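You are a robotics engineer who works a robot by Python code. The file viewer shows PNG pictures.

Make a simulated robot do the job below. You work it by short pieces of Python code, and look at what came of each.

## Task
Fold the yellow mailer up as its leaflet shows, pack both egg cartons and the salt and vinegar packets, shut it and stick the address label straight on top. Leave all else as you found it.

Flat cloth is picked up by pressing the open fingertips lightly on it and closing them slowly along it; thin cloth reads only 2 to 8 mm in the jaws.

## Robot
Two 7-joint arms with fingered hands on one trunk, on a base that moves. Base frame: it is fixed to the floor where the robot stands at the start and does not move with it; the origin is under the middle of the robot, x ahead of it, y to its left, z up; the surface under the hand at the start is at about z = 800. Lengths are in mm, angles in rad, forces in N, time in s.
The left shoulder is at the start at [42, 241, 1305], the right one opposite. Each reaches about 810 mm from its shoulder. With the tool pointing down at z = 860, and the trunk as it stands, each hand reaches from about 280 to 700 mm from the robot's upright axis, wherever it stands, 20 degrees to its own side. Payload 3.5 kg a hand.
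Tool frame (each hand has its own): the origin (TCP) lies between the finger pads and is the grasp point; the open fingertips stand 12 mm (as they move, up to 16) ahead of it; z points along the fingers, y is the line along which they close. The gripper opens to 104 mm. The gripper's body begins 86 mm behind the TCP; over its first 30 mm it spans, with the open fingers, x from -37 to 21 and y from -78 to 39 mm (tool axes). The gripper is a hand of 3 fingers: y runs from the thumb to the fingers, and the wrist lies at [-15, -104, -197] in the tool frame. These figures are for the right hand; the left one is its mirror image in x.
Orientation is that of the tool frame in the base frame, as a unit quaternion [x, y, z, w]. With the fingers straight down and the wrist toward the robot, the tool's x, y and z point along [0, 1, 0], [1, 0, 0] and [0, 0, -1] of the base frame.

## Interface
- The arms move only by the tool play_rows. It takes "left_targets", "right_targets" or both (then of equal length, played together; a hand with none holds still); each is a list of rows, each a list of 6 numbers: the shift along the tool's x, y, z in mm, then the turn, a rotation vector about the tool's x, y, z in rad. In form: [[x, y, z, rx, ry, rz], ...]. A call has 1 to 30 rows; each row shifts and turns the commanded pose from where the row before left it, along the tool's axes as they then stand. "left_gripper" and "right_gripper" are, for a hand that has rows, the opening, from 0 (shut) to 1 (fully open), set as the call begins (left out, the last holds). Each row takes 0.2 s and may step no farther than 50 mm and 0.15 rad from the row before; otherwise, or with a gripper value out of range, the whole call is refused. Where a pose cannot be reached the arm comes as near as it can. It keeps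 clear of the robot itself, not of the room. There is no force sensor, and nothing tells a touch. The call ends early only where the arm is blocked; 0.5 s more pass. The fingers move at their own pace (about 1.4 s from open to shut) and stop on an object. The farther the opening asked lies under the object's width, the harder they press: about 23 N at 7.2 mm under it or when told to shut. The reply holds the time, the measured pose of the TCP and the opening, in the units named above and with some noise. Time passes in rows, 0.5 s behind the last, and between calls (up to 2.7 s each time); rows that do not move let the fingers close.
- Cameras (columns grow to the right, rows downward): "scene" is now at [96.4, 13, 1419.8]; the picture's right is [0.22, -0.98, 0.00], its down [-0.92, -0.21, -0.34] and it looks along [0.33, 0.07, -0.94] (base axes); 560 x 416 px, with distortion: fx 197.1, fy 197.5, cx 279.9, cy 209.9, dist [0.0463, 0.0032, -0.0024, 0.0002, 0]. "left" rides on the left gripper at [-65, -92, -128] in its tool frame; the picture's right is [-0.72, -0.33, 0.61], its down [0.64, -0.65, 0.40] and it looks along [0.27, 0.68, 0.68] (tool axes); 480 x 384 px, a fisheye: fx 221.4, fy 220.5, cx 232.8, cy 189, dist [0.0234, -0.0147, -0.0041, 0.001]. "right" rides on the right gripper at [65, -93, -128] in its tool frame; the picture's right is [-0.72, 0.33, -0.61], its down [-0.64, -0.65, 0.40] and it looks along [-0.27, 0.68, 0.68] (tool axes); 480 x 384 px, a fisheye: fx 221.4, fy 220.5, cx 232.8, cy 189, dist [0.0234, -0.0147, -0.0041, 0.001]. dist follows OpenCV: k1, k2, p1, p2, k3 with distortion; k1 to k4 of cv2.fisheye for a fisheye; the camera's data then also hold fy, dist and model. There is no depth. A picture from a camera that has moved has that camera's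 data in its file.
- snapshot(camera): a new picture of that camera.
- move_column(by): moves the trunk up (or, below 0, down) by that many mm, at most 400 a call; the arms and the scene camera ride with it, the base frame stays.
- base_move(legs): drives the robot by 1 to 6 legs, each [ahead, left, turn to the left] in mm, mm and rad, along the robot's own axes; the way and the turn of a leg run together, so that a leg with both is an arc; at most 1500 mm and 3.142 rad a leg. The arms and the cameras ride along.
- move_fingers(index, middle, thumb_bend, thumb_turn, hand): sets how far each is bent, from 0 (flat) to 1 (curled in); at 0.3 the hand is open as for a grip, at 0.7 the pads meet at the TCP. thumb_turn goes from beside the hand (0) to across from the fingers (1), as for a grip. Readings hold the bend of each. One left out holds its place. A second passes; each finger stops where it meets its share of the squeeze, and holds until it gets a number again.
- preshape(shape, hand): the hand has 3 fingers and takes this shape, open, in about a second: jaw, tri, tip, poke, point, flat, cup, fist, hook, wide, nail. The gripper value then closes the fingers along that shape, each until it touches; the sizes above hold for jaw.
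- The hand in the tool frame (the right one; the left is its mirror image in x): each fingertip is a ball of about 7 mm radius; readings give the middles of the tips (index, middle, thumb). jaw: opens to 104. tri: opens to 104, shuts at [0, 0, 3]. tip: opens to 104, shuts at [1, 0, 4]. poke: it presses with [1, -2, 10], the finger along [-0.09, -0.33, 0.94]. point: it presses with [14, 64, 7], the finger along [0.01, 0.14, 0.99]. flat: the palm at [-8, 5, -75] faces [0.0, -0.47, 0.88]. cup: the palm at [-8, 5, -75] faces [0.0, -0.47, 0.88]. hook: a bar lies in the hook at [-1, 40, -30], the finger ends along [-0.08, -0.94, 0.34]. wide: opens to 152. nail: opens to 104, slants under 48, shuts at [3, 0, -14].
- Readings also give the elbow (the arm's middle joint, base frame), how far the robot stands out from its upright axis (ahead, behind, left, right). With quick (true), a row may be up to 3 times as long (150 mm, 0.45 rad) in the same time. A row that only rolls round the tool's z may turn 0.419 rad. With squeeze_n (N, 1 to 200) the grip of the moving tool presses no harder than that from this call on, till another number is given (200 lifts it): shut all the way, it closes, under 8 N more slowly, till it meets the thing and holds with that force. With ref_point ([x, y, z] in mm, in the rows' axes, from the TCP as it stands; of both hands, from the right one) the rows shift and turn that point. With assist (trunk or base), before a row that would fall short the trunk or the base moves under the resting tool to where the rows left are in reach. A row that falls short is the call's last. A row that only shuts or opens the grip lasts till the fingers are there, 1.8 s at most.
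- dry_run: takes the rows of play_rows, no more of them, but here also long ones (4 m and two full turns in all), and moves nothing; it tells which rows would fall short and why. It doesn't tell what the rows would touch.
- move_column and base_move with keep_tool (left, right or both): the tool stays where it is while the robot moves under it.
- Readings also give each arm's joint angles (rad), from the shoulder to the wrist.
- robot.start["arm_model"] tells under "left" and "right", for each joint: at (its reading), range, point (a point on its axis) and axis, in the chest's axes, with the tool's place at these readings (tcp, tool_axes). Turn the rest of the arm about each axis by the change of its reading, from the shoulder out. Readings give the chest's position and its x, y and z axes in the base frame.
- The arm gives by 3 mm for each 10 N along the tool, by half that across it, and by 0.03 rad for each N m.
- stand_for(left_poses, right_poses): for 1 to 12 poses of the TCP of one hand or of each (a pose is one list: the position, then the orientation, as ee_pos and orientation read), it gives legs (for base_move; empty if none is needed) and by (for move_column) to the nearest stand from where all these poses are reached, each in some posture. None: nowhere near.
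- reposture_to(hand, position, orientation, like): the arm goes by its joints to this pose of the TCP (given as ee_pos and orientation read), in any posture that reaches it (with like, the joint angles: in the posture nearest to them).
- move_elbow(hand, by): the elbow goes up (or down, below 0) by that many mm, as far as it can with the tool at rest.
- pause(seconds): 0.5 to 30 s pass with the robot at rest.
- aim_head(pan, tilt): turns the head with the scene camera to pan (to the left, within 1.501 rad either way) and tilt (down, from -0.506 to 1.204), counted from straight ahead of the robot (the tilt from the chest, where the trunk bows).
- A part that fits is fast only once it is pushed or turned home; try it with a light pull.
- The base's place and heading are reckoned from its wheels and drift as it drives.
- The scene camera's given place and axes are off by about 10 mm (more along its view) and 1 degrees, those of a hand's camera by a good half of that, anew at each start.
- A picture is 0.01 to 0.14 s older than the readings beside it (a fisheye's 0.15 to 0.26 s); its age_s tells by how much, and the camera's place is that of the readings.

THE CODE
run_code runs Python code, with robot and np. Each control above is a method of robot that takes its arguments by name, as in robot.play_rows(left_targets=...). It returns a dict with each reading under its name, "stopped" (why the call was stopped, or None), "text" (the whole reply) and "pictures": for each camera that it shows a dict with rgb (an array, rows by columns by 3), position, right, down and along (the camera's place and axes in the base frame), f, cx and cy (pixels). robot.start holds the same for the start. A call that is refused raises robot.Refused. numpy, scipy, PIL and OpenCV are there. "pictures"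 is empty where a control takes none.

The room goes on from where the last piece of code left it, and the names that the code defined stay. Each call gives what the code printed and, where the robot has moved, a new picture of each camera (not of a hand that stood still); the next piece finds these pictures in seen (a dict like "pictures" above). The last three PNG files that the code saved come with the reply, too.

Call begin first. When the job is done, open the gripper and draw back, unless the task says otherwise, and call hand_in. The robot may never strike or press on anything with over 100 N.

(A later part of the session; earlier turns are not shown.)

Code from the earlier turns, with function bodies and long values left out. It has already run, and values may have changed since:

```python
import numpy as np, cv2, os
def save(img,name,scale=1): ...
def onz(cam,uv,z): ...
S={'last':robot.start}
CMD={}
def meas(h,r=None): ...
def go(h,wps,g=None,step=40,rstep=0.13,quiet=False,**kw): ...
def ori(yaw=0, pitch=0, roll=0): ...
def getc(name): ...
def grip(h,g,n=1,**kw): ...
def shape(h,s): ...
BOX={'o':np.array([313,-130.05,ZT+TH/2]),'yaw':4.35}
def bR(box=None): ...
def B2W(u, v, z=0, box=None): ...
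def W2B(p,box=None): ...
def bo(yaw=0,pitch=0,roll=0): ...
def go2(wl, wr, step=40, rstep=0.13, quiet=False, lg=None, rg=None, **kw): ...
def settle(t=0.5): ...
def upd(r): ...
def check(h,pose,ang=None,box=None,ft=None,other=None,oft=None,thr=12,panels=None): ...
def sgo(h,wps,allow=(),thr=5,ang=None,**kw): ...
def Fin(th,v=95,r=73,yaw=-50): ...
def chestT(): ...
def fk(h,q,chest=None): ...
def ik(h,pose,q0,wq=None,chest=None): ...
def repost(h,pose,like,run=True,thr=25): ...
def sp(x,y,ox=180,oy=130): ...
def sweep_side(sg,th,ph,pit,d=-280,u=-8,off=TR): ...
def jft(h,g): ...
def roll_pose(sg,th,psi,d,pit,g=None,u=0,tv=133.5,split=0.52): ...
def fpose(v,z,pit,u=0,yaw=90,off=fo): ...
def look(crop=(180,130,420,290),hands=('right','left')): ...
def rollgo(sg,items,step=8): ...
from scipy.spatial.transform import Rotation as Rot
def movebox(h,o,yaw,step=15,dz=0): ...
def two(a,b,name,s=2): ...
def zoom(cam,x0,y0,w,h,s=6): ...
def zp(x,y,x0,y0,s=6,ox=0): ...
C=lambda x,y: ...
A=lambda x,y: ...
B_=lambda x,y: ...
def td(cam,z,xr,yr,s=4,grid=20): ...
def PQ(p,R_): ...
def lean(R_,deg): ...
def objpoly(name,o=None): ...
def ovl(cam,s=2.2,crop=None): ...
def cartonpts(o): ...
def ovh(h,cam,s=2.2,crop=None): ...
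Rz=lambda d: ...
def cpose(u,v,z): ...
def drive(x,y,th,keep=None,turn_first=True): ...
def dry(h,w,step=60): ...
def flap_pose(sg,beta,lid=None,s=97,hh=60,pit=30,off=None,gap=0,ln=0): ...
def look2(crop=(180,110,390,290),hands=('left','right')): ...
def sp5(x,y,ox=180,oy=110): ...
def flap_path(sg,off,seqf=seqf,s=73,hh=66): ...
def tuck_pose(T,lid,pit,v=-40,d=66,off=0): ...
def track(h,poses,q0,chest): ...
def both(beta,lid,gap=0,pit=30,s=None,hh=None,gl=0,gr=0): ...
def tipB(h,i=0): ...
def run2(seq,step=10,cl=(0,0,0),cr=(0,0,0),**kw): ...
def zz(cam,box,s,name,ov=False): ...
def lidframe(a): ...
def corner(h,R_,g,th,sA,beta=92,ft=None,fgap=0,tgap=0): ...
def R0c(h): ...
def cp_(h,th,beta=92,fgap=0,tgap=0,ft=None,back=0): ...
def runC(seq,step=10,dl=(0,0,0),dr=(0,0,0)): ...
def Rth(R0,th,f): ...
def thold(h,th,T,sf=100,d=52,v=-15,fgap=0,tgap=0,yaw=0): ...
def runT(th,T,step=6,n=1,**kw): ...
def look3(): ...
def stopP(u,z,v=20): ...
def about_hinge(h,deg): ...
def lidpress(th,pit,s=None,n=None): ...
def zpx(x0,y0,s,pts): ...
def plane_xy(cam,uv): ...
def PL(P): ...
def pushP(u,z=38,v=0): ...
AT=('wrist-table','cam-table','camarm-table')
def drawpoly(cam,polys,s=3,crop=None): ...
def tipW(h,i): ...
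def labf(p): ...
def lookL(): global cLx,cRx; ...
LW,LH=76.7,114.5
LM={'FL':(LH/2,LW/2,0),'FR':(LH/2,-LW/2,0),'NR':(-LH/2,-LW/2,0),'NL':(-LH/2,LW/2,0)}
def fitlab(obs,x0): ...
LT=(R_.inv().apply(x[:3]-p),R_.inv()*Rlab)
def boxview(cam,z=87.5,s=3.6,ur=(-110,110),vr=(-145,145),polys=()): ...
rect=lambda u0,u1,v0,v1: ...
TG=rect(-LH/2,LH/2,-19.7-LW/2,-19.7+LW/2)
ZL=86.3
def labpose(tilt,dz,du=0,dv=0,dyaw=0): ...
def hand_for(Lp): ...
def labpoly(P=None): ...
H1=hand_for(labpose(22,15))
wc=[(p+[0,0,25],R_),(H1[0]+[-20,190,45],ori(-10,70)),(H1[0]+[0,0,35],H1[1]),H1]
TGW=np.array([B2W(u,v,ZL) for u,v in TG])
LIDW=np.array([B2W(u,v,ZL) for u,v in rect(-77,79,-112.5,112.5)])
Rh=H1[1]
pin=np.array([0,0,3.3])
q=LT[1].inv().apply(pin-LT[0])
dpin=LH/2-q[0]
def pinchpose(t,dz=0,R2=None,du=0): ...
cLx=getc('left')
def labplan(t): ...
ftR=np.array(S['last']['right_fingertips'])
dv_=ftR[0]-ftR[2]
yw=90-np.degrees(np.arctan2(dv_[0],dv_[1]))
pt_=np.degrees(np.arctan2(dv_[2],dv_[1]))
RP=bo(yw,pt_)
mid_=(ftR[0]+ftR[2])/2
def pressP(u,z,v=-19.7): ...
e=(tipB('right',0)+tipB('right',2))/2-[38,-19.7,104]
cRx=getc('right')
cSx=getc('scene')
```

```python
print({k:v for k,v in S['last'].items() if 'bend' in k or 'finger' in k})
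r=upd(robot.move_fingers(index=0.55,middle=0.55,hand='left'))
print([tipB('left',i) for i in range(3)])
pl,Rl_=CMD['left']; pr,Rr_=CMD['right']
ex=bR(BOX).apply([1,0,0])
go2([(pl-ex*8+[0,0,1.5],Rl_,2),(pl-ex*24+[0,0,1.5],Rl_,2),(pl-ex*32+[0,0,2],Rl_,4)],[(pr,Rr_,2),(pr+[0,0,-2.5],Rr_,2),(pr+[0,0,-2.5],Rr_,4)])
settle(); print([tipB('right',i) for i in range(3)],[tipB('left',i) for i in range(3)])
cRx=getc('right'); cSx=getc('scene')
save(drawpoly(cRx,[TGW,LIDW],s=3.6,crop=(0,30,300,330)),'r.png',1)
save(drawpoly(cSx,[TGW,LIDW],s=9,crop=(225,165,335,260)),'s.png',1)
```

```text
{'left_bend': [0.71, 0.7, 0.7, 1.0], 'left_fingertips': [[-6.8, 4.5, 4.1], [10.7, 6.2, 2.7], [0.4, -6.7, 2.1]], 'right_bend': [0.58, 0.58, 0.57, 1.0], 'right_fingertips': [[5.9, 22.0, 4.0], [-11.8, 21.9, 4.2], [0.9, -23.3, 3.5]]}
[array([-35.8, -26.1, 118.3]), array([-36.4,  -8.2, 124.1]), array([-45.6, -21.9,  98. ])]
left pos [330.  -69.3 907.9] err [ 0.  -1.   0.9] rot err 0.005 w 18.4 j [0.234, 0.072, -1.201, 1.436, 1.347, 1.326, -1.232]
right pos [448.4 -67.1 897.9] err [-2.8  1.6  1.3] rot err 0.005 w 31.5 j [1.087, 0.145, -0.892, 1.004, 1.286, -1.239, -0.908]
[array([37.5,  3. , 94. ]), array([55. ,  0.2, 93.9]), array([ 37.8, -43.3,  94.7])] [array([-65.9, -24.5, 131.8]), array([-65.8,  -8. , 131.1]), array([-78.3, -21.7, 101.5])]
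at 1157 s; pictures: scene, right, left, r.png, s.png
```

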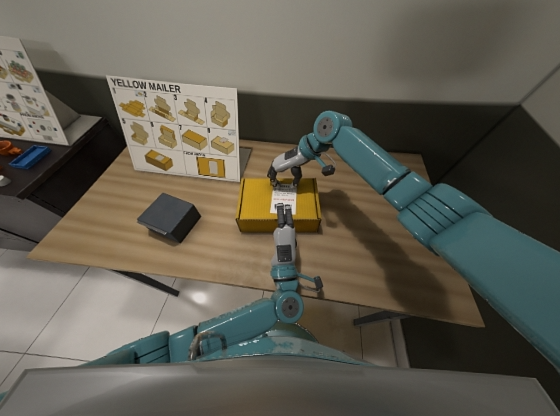

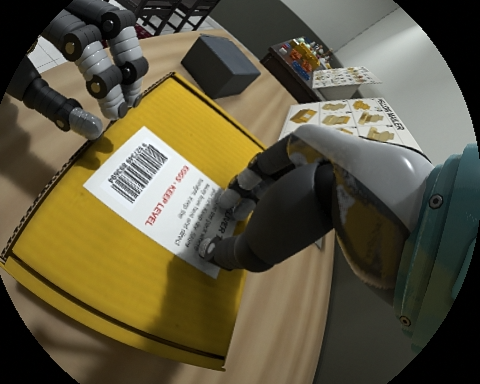

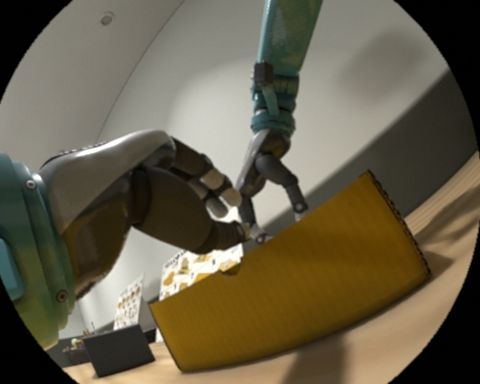

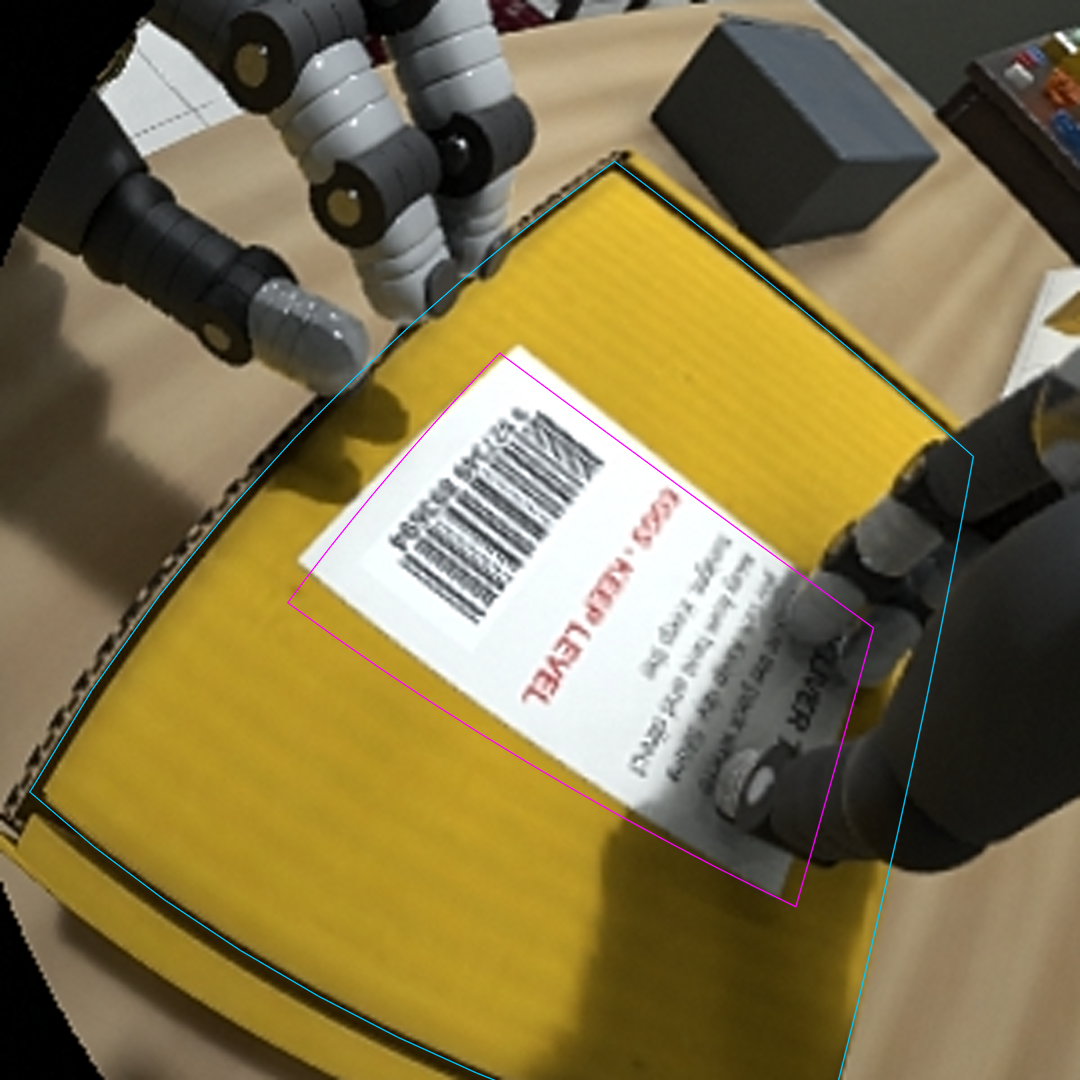

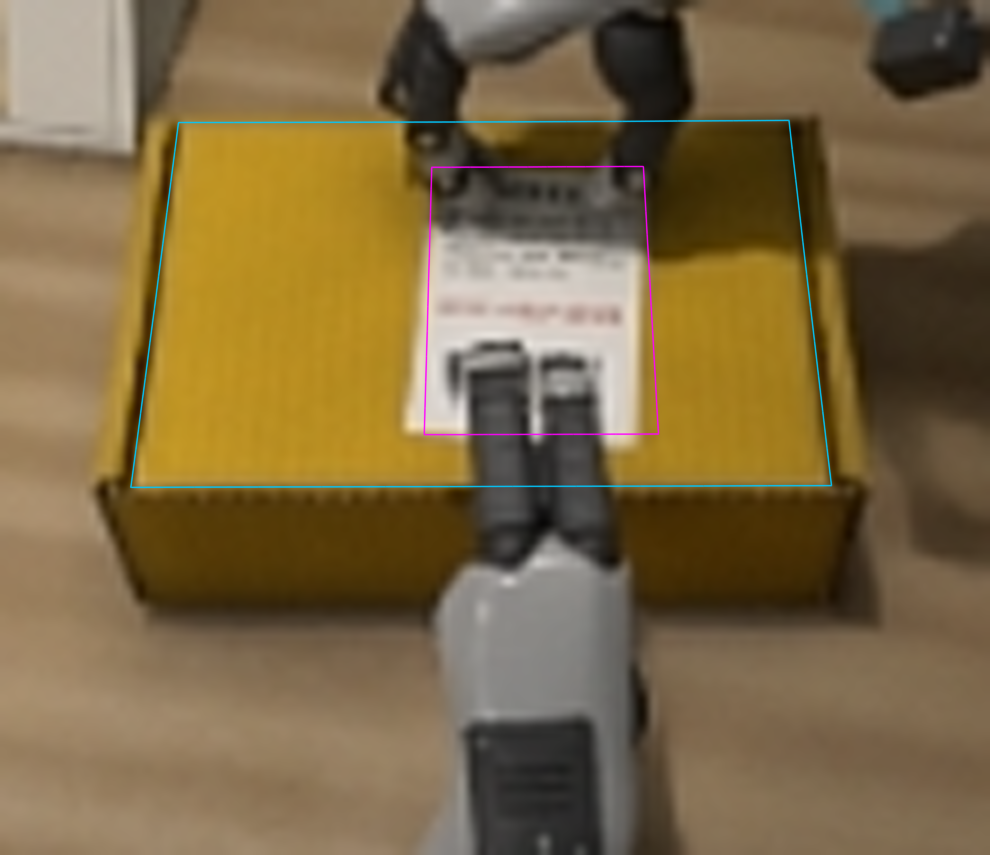

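```python
for k,q in (('NR',(298,563)),('NL',(519,345)),('FR',(779,895))): print('R',k,W2B(onz(cRx,zpx(0,30,3.6,[q]),887.0)[0]))
for k,q in (('NL',(404,430)),('NR',(637,445))): print('S',k,W2B(onz(cSx,zpx(225,165,9,[q]),887.0)[0]))
save(boxview(cRx,z=86.8,polys=[rect(-77,79,-112.5,112.5),TG]),'r.png',1)
save(boxview(cSx,z=86.8,polys=[rect(-77,79,-112.5,112.5),TG]),'s.png',1)
```

```text
R NR [-59.9 -51.1  87. ]
R NL [-54.9  23.6  87. ]
R FR [ 52.3 -57.6  87. ]
S NL [-56.1  25.1  87. ]
S NR [-62.1 -51.   87. ]
at 1157 s; pictures: r.png, s.png
```

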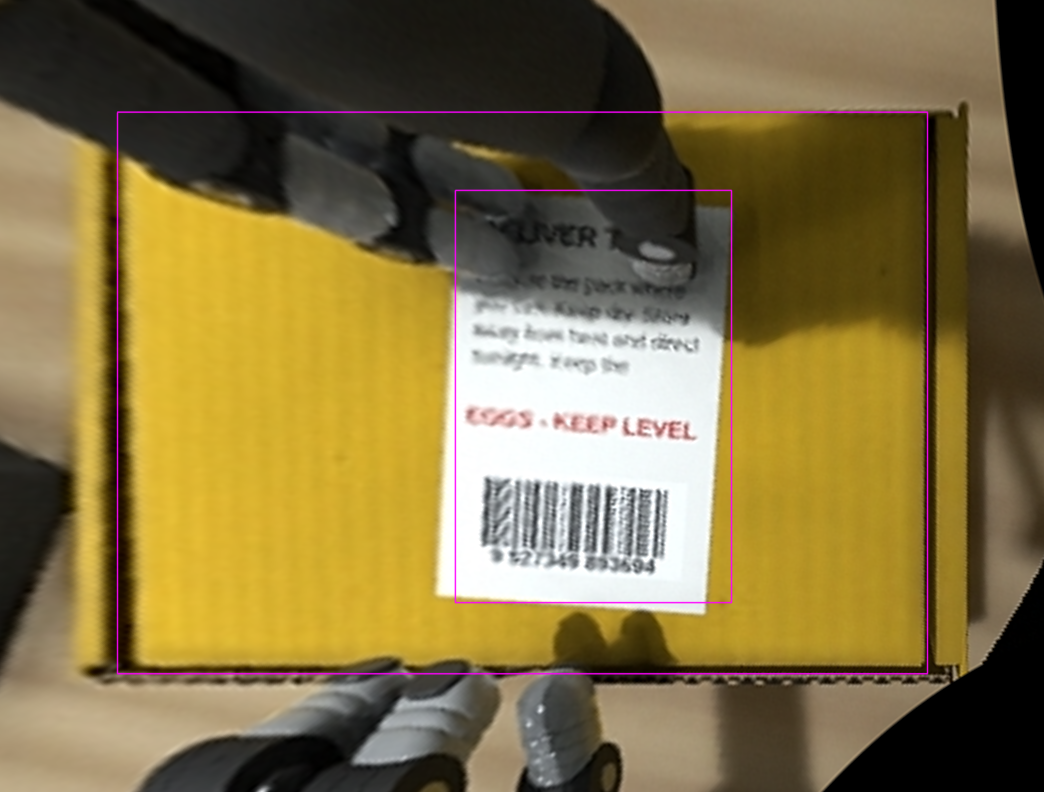

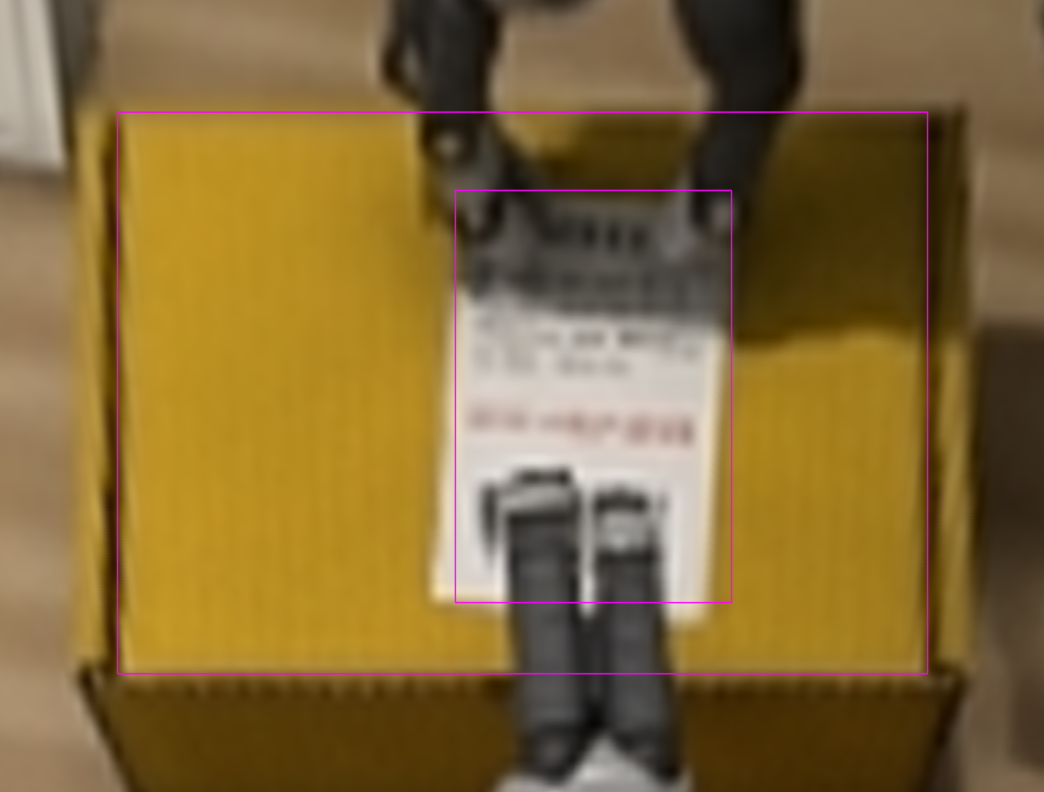

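```python
def twist(h,deg,ctr,shift=(0,0,0),n=4):
    p,R_=CMD[h]; out=[]
    for t in np.linspace(0,1,n+1)[1:]:
        Q=Rot.from_euler('z',deg*t,degrees=True); out.append((ctr+Q.apply(p-ctr)+t*np.array(shift),Q*R_))
    return out
go('left',[(CMD['left'][0]+[-5,0,25],CMD['left'][1])],quiet=True)
go('right',twist('right',4.0,B2W(50,-19,86),shift=(1.5,0,0)))
settle(); print([tipB('right',i) for i in range(3)])
cRx=getc('right'); cSx=getc('scene')
save(boxview(cRx,z=86.8,polys=[rect(-77,79,-112.5,112.5),TG]),'r.png',1)
save(boxview(cSx,z=86.8,polys=[rect(-77,79,-112.5,112.5),TG]),'s.png',1)
```

```text
right pos [450.  -67.4 898.3] err [-2.9  1.7  1.7] rot err 0.008 w 30.2 j [1.117, 0.112, -0.887, 0.908, 1.328, -1.276, -1.025]
[array([37.6,  2.6, 94.3]), array([55.3,  1.1, 94.2]), array([ 40.5, -42.5,  95.6])]
at 1160 s; pictures: scene, right, left, r.png, s.png
```

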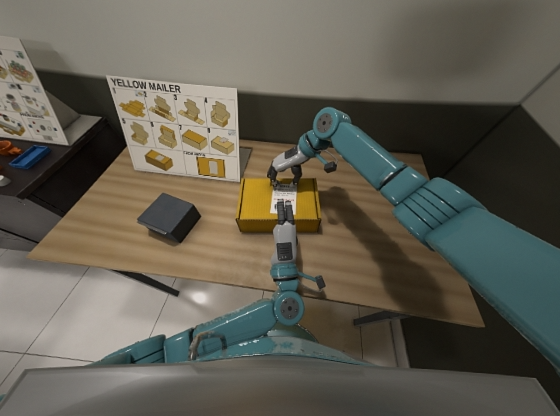

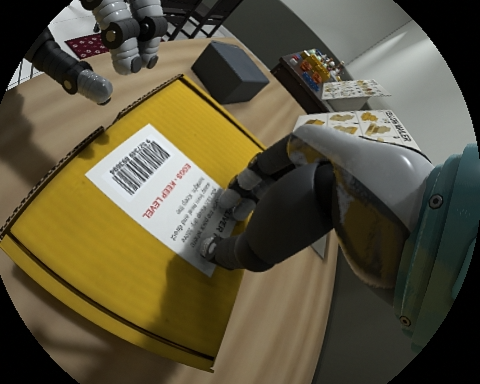

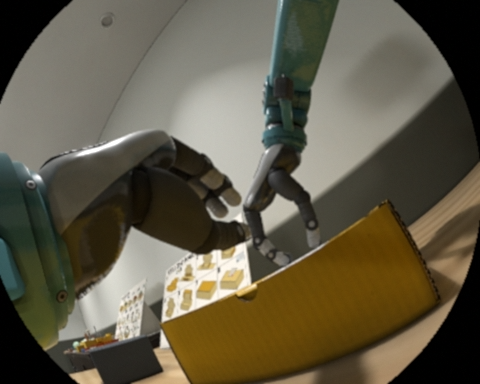

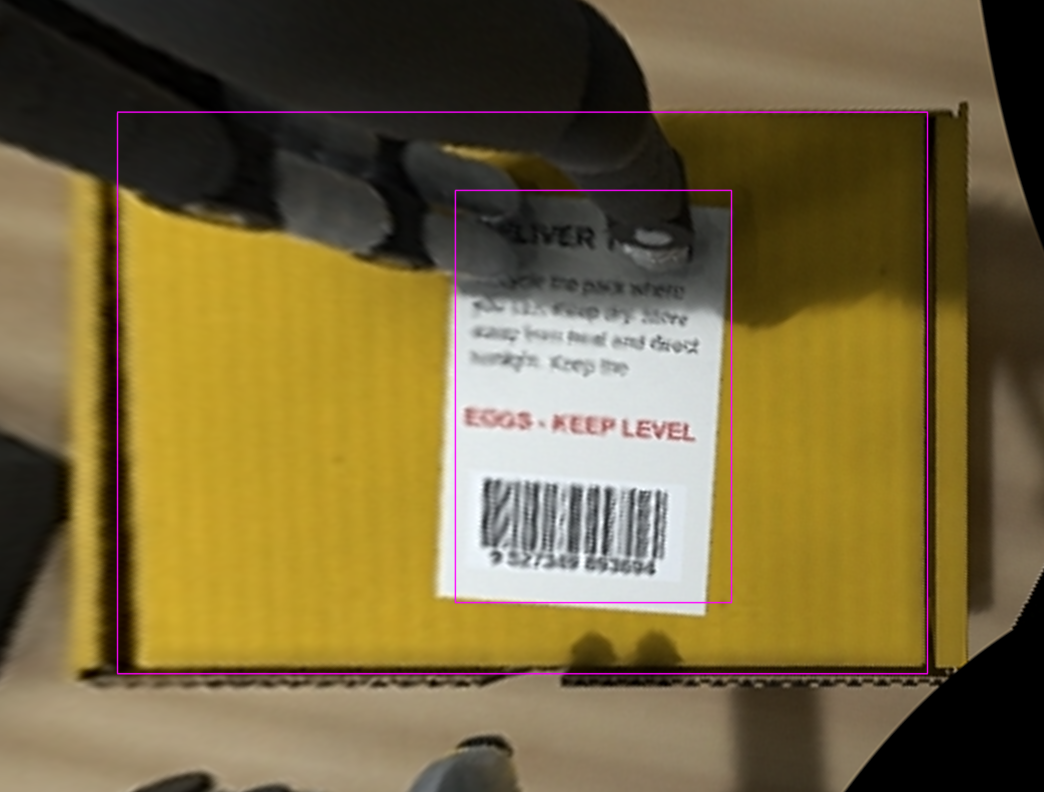

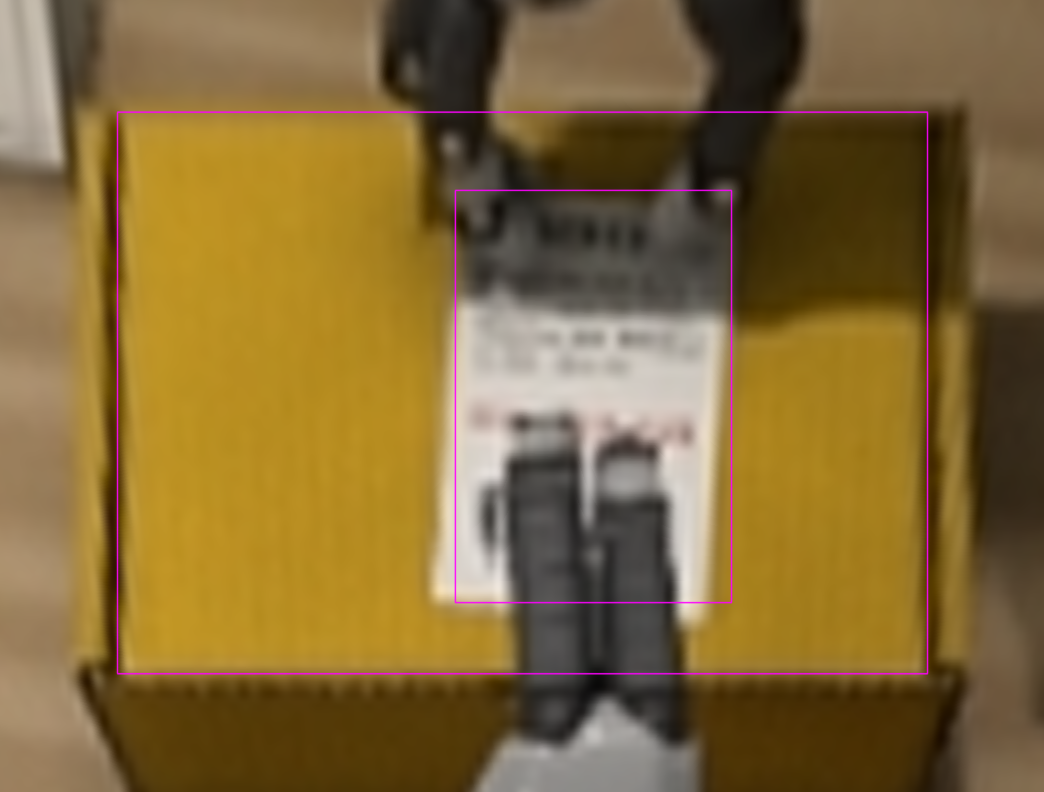

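```python
pl,Rl_=CMD['left']
sgo('left',[(pl+[0,30,30],Rl_),(np.array([320,150,985.]),ori(-10,60))],allow=AT)
go('right',[(CMD['right'][0]+[0,0,8],CMD['right'][1],4),(CMD['right'][0]+[0,0,40],CMD['right'][1])])
grip('right',0.72,n=3)
ftR=np.array(S['last']['right_fingertips']); print(ftR)
fm=(ftR[0]+ftR[1])/2; dv_=fm-ftR[2]; RQ=bo(-np.degrees(np.arctan2(dv_[0],dv_[1]))-3.6,np.degrees(np.arctan2(dv_[2],dv_[1]))); mq=(fm+ftR[2])/2
def twoP(z,u=-1.5,v=-17): return (B2W(u,v,z)-RQ.apply(mq),RQ)
sgo('right',[twoP(130),twoP(102)+(8,)])
settle(); T3=[tipB('right',i) for i in range(3)]; print(T3)
cRx=getc('right'); save(boxview(cRx,z=86.8,polys=[rect(-77,79,-112.5,112.5),TG]),'r.png',1)
```

```text
left pos [317.2 150.3 987.3] err [-2.8  0.3  2.3] rot err 0.003 w 18.4 j [0.072, 1.061, -0.902, 2.32, 1.845, 0.969, -1.257]
right pos [450.1 -68.1 936.2] err [-2.8  1.  -0.4] rot err 0.008 w 31.3 j [1.157, 0.138, -0.869, 1.004, 1.33, -1.34, -0.935]
[[  5.5  44.4   4.5]
 [-10.4  44.8   4.1]
 [  0.  -46.9   3.1]]
right pos [405.  -61.7 905.5] err [-2.3  1.4 -0.2] rot err 0.005 w 75.9 j [0.833, 0.117, -1.002, 1.656, 0.117, -1.607, 1.019]
[array([ 42.1, -10.3, 101.7]), array([ 42. , -26.2, 102.1]), array([-49.4, -12.9, 101.8])]
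at 1168 s; pictures: scene, right, left, r.png
```

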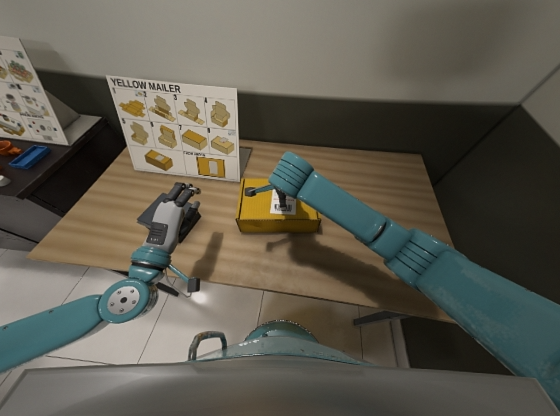

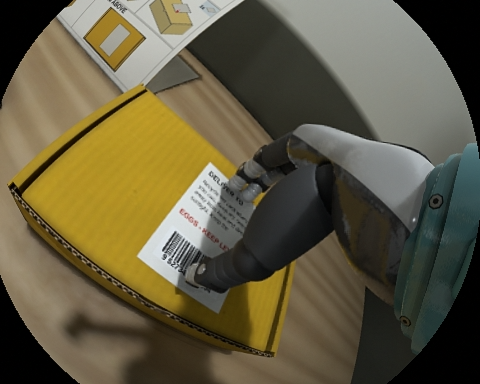

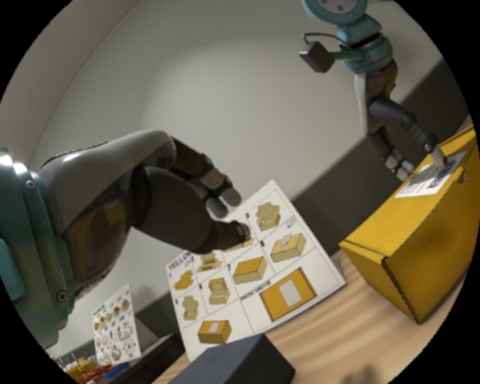

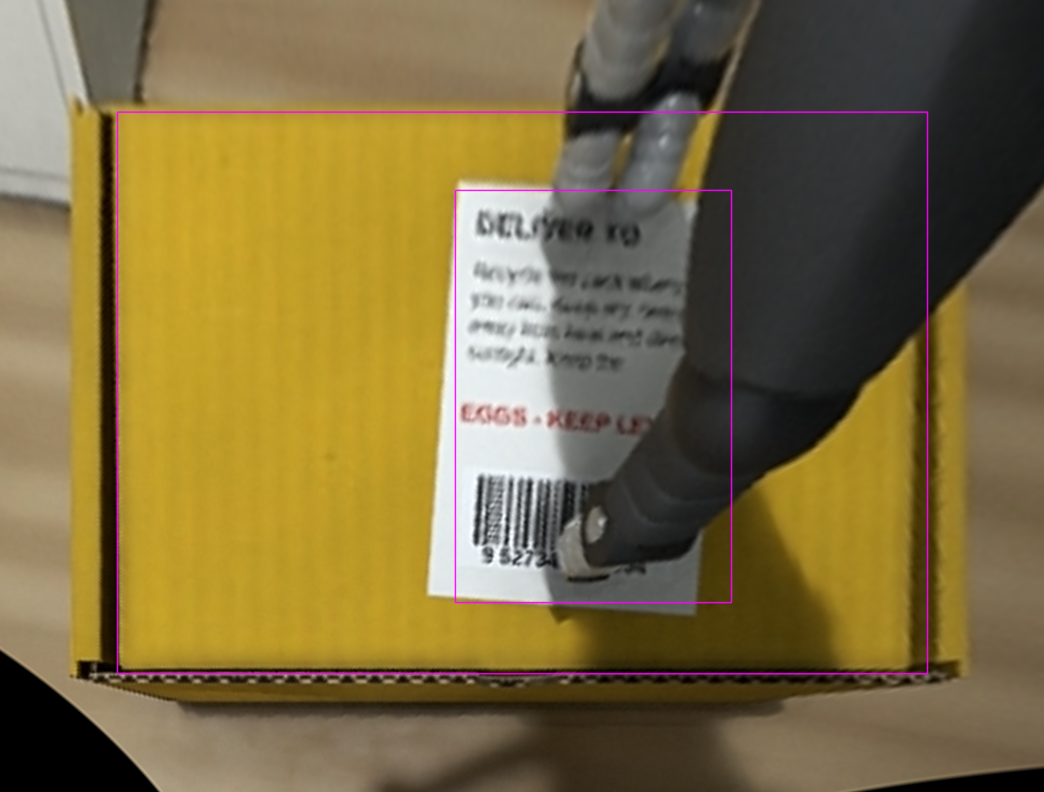

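```python
go('right',[twoP(92.3,u=0.5,v=-18)+(2,)])
settle(); print([tipB('right',i) for i in range(3)])
go('right',twist('right',5.0,B2W(45,-19,86),n=6))
settle(); print([tipB('right',i) for i in range(3)])
cRx=getc('right'); save(boxview(cRx,z=86.8,polys=[rect(-77,79,-112.5,112.5),TG]),'r.png',1)
```

```text
right pos [408.9 -62.1 895.7] err [-0.4  2.  -0.3] rot err 0.006 w 75.6 j [0.824, 0.119, -1.005, 1.634, 0.11, -1.576, 1.021]
[array([ 46. , -10.4,  92.4]), array([ 44.9, -27.7,  92.7]), array([-45.4, -13.3,  92.1])]
right pos [408. -67. 897.] err [-1.3  0.9  1. ] rot err 0.005 w 76.0 j [0.824, 0.157, -1.002, 1.662, 0.159, -1.532, 0.948]
[array([ 44.4, -11.6,  93.1]), array([ 45.4, -28. ,  93.3]), array([-46.5, -22.2,  93.5])]
at 1172 s; pictures: scene, right, r.png
```

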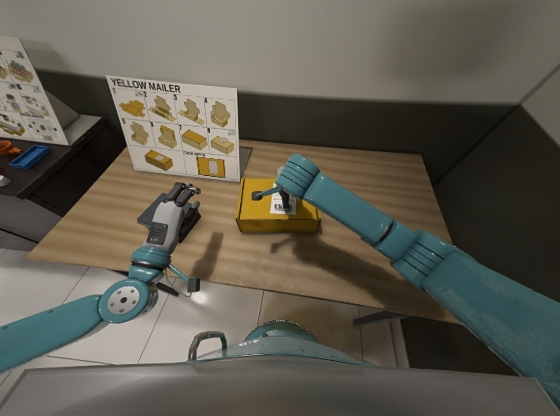

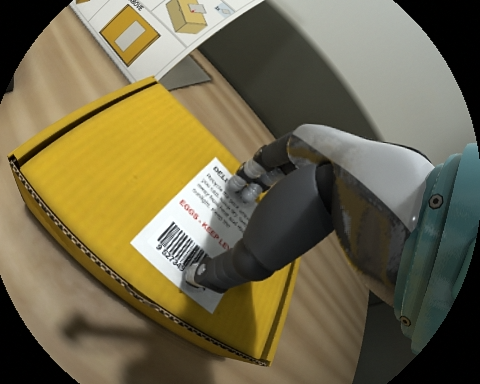

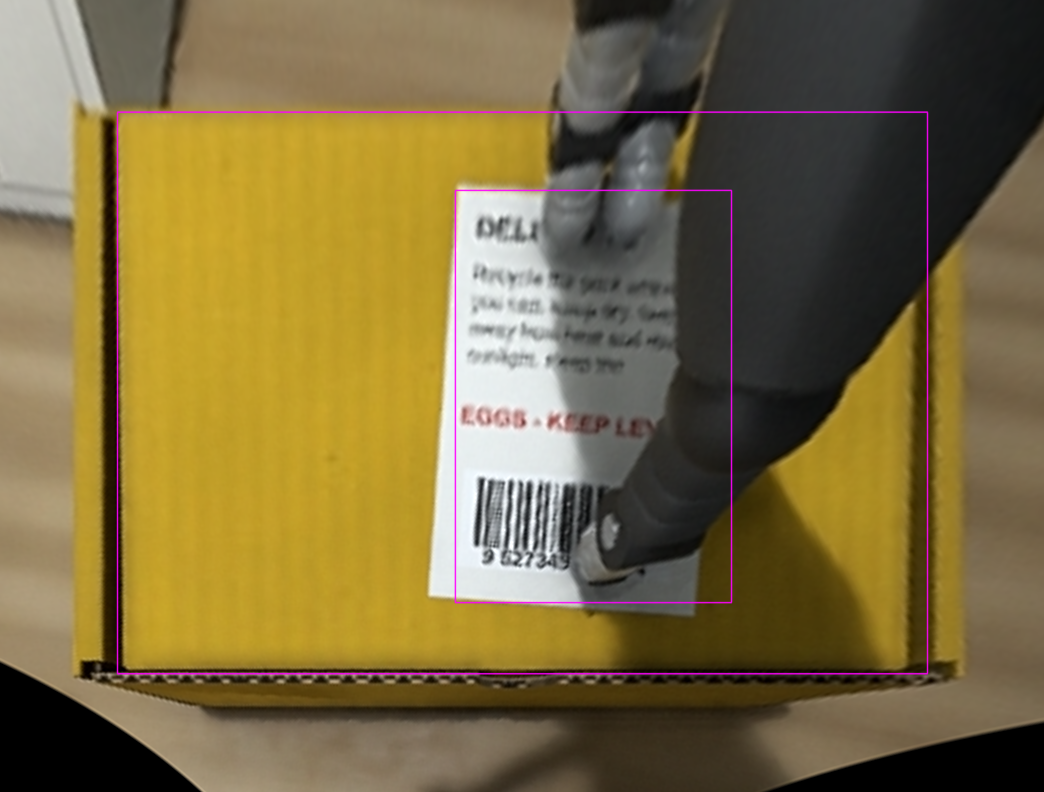

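```python
def avgz(h,n=4):
    zs=[]
    for i in range(n):
        upd(robot.pause(seconds=0.5)); zs.append(np.r_[meas(h)[0][2]-CMD[h][0][2],[tipB(h,i)[2] for i in range(3)],np.array(S['last'][h+'_fingertips'])[[0,1,2],[1,1,1]]])
    return np.mean(zs,0)
p0,R0_=CMD['right']
print(0,avgz('right'))
for dz in (1.5,3.0):
    go('right',[(p0+[0,0,-dz],R0_)],quiet=True); print(dz,avgz('right'))
cRx=getc('right'); save(zoom(cRx,130,140,170,190,6),'r.png',1); cLx=getc('left'); save(zoom(cLx,370,100,110,130,8),'l.png',1)
```

```text
0 [  1.3  93.4  94.1  93.7  44.4  44.2 -46.9]
1.5 [  1.8  92.5  93.   92.6  44.4  44.8 -46.9]
3.0 [  2.6  92.   92.8  91.6  44.4  44.  -46.9]
at 1179 s; pictures: scene, r.png, l.png
```

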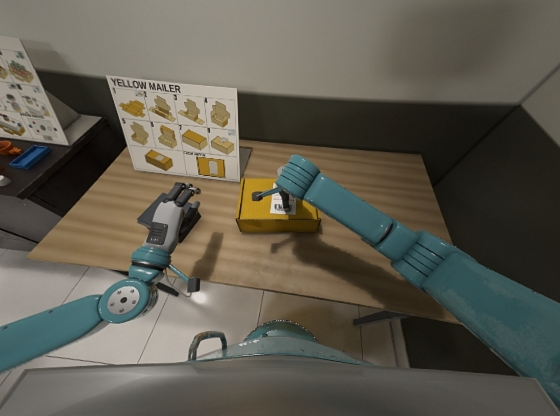

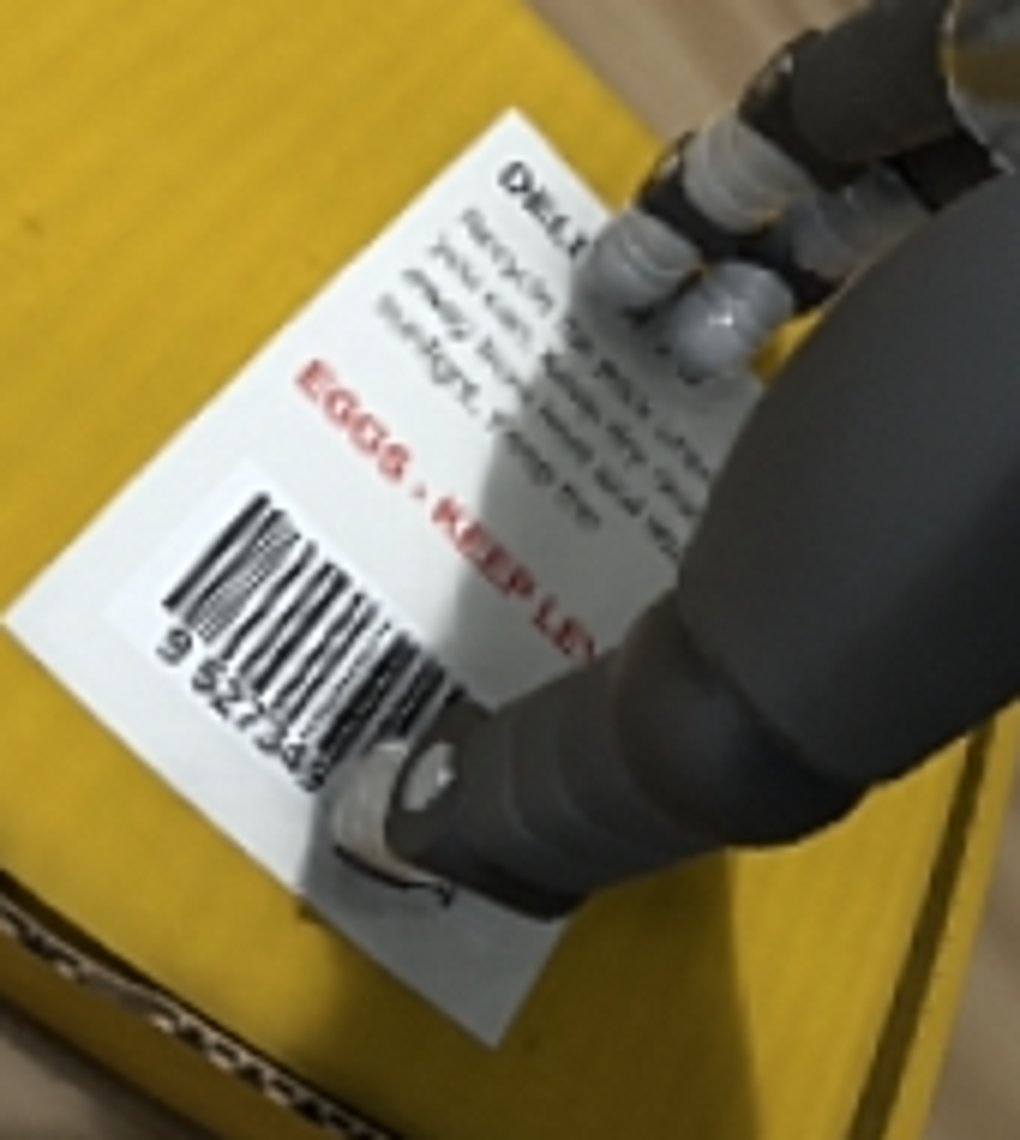

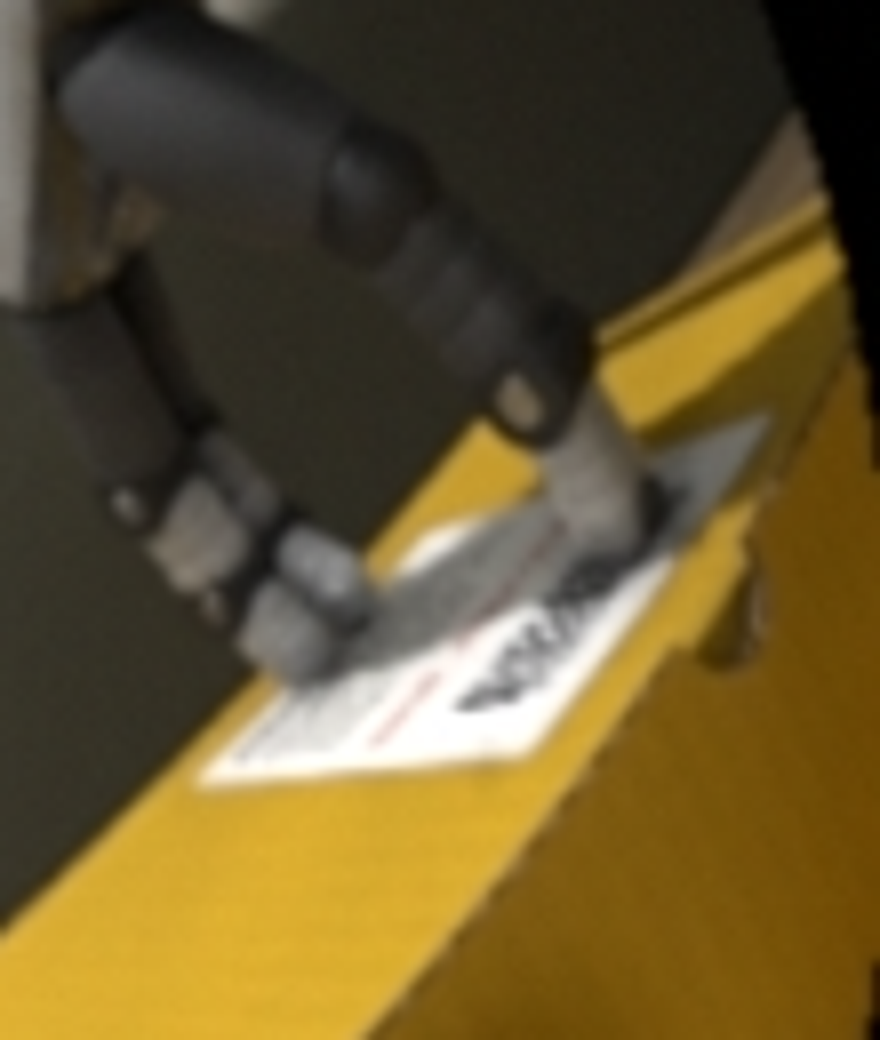

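```python
go('right',twist('right',5.0,B2W(45,-19,86),n=6))
settle(); print([tipB('right',i) for i in range(3)])
cRx=getc('right'); save(boxview(cRx,z=86.3,polys=[rect(-77,79,-112.5,112.5),TG]),'r.png',1)
```

```text
right pos [408.4 -71.  897.6] err [-1.2  0.6  4.6] rot err 0.014 w 76.1 j [0.82, 0.199, -1.0, 1.688, 0.201, -1.471, 0.88]
[array([ 44.1, -12. ,  94.3]), array([ 45.2, -28.2,  94.6]), array([-45.5, -30.3,  93.2])]
at 1181 s; pictures: scene, right, r.png
```

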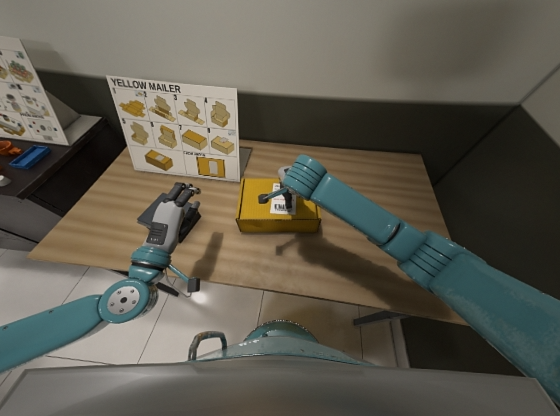

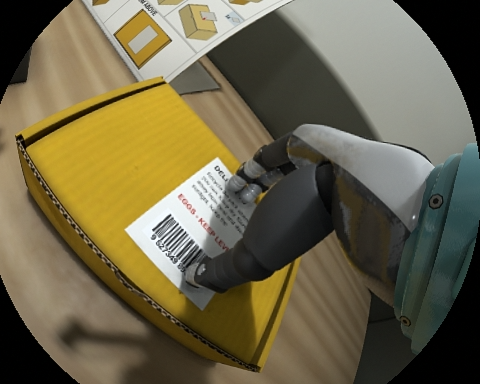

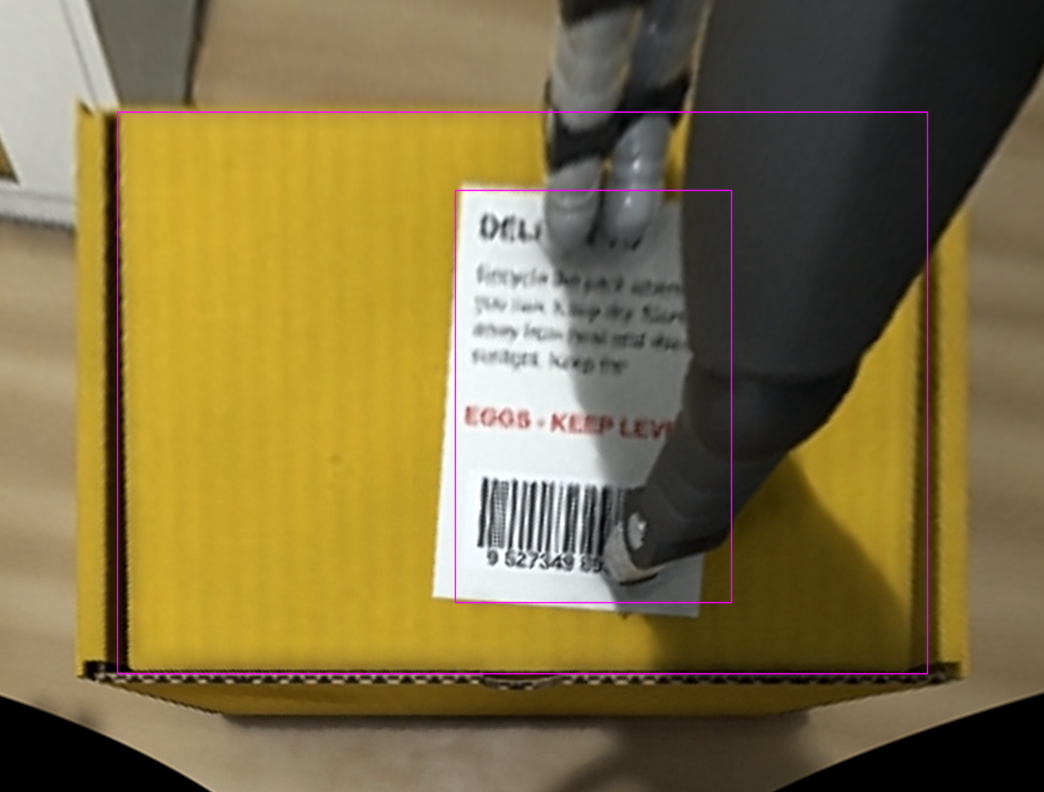

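```python
go('right',[(CMD['right'][0]+[0,0,10],CMD['right'][1],4),(CMD['right'][0]+[0,0,40],CMD['right'][1])])
grip('right',0.3,n=3); ftR=np.array(S['last']['right_fingertips']); fm=(ftR[0]+ftR[1])/2
RP2=bo(75,-12)
def pinP(z,u=42,v=-19): return (B2W(u,v,z)-RP2.apply(fm),RP2)
sgo('right',[pinP(135),pinP(103)+(10,)])
shape('left','point'); settle(); CMD['left']=(CMD['left'][0],CMD['left'][1]); offL=np.array(S['last']['left_fingertips'][0]); print(offL)
RL=bo(-25,27)
def padP(u,v,z): return (B2W(u,v,z)-RL.apply(offL),RL)
print(check('left',padP(-45,-12,93.5),other=CMD['right'],thr=10))
sgo('left',[padP(-60,90,160),padP(-45,-12,135),padP(-45,-12,103)+(10,)])
settle(); print([tipB('right',i) for i in range(3)],[tipB('left',i) for i in range(3)])
print(avgz('right',2),avgz('left',2))
```

```text
right pos [407.3 -70.4 932.4] err [-2.3  1.2 -0.6] rot err 0.006 w 76.5 j [0.883, 0.192, -0.976, 1.737, 0.264, -1.571, 0.871]
right pos [439.  -83.5 910.9] err [-2.9  2.1 -0.4] rot err 0.008 w 30.5 j [1.143, 0.143, -0.969, 1.1, 1.114, -1.365, -0.595]
[-14.6  62.9  -0.8]
{'idx3-lid': 0.1, 'mid1-F': 5.6, 'mid2-F': 5.6, 'th3-F': 7.3, 'mid1-lid': 7.5, 'mid2-lid': 7.5, 'mid1-T': 7.5, 'mid2-T': 7.5, 'th2-F': 8.9}
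left pos [319.1 -22.8 874.2] err [1.1 0.5 0.5] rot err 0.004 w 96.0 j [0.756, 0.634, -1.496, 2.114, 2.765, 1.082, -1.789]
[array([ 30.5, -14.9, 102.7]), array([ 47.4, -19.6, 102.7]), array([ 26.1, -59.5, 113. ])] [array([-44.3, -11.7, 104. ]), array([-113.2,   48.1,  121.8]), array([-81.5,   3.3, 112.4])]
[ -0.2 102.8 102.8 113.1  22.4  22.1 -23.1] [  0.8 104.  121.9 112.4  62.9  -7.   31.1]
at 1194 s; pictures: scene, right, left
```

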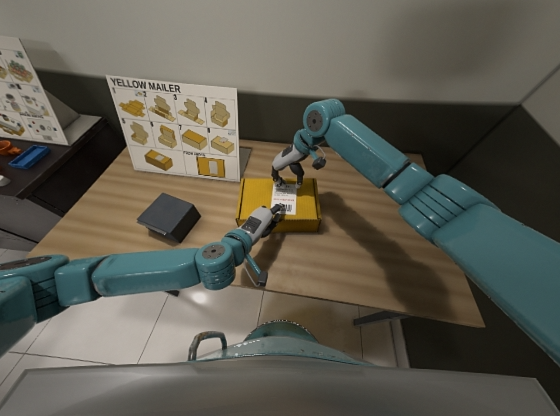

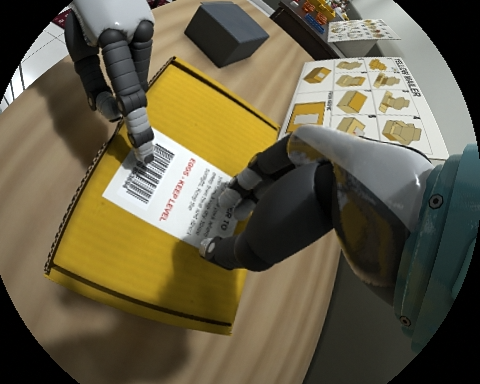

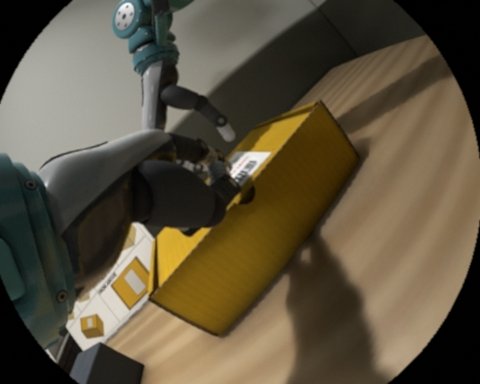

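```python
RL=bo(-25,22)
print(check('left',padP(-45,-12,89.5),thr=10))
go('left',[padP(-45,-12,101)+(3,)],quiet=True)
go('right',[pinP(91.5,u=45,v=-21)+(3,)]); go('left',[padP(-45,-12,88.8)+(3,)])
settle(); print(tipB('left',0),S['last']['left_fingertips'][0],tipB('right',0))
cA=getc('right'); save(boxview(cA,z=86.3,polys=[rect(-77,79,-112.5,112.5),TG]),'r0.png',1)
go('left',[padP(-45,-19,88.8)+(1.5,)])
settle(); print(tipB('left',0),S['last']['left_fingertips'][0],tipB('right',0))
cRx=getc('right'); save(boxview(cRx,z=86.3,polys=[rect(-77,79,-112.5,112.5),TG]),'r.png',1)
```

```text
{'idx3-lid': -3.9, 'mid1-F': 6.2, 'mid2-F': 6.2, 'th3-F': 6.9, 'mid1-lid': 7.8, 'mid2-lid': 7.8, 'mid1-T': 7.8, 'mid2-T': 7.8, 'th2-F': 8.9, 'th3-lid': 9.9, 'th3-T': 9.9}
right pos [444.6 -84.2 900.9] err [-0.4  3.3  1.1] rot err 0.008 w 30.5 j [1.136, 0.134, -0.969, 1.061, 1.11, -1.342, -0.625]
left pos [317.4 -23.6 864. ] err [ 1.5 -1.3 -0.5] rot err 0.040 w 96.0 j [0.74, 0.618, -1.47, 2.093, 2.829, 1.08, -1.84]
[-44.6 -12.9  90.6] [-14.6, 62.9, -0.8] [ 36.5 -16.5  93. ]
left pos [317.1 -30.8 863.3] err [ 1.2 -1.5 -1.2] rot err 0.039 w 96.0 j [0.738, 0.597, -1.471, 2.084, 2.827, 1.093, -1.843]
[-44.9 -20.2  89.9] [-14.6, 62.9, -0.8] [ 36.4 -16.5  93.4]
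at 1201 s; pictures: scene, right, left, r0.png, r.png
```

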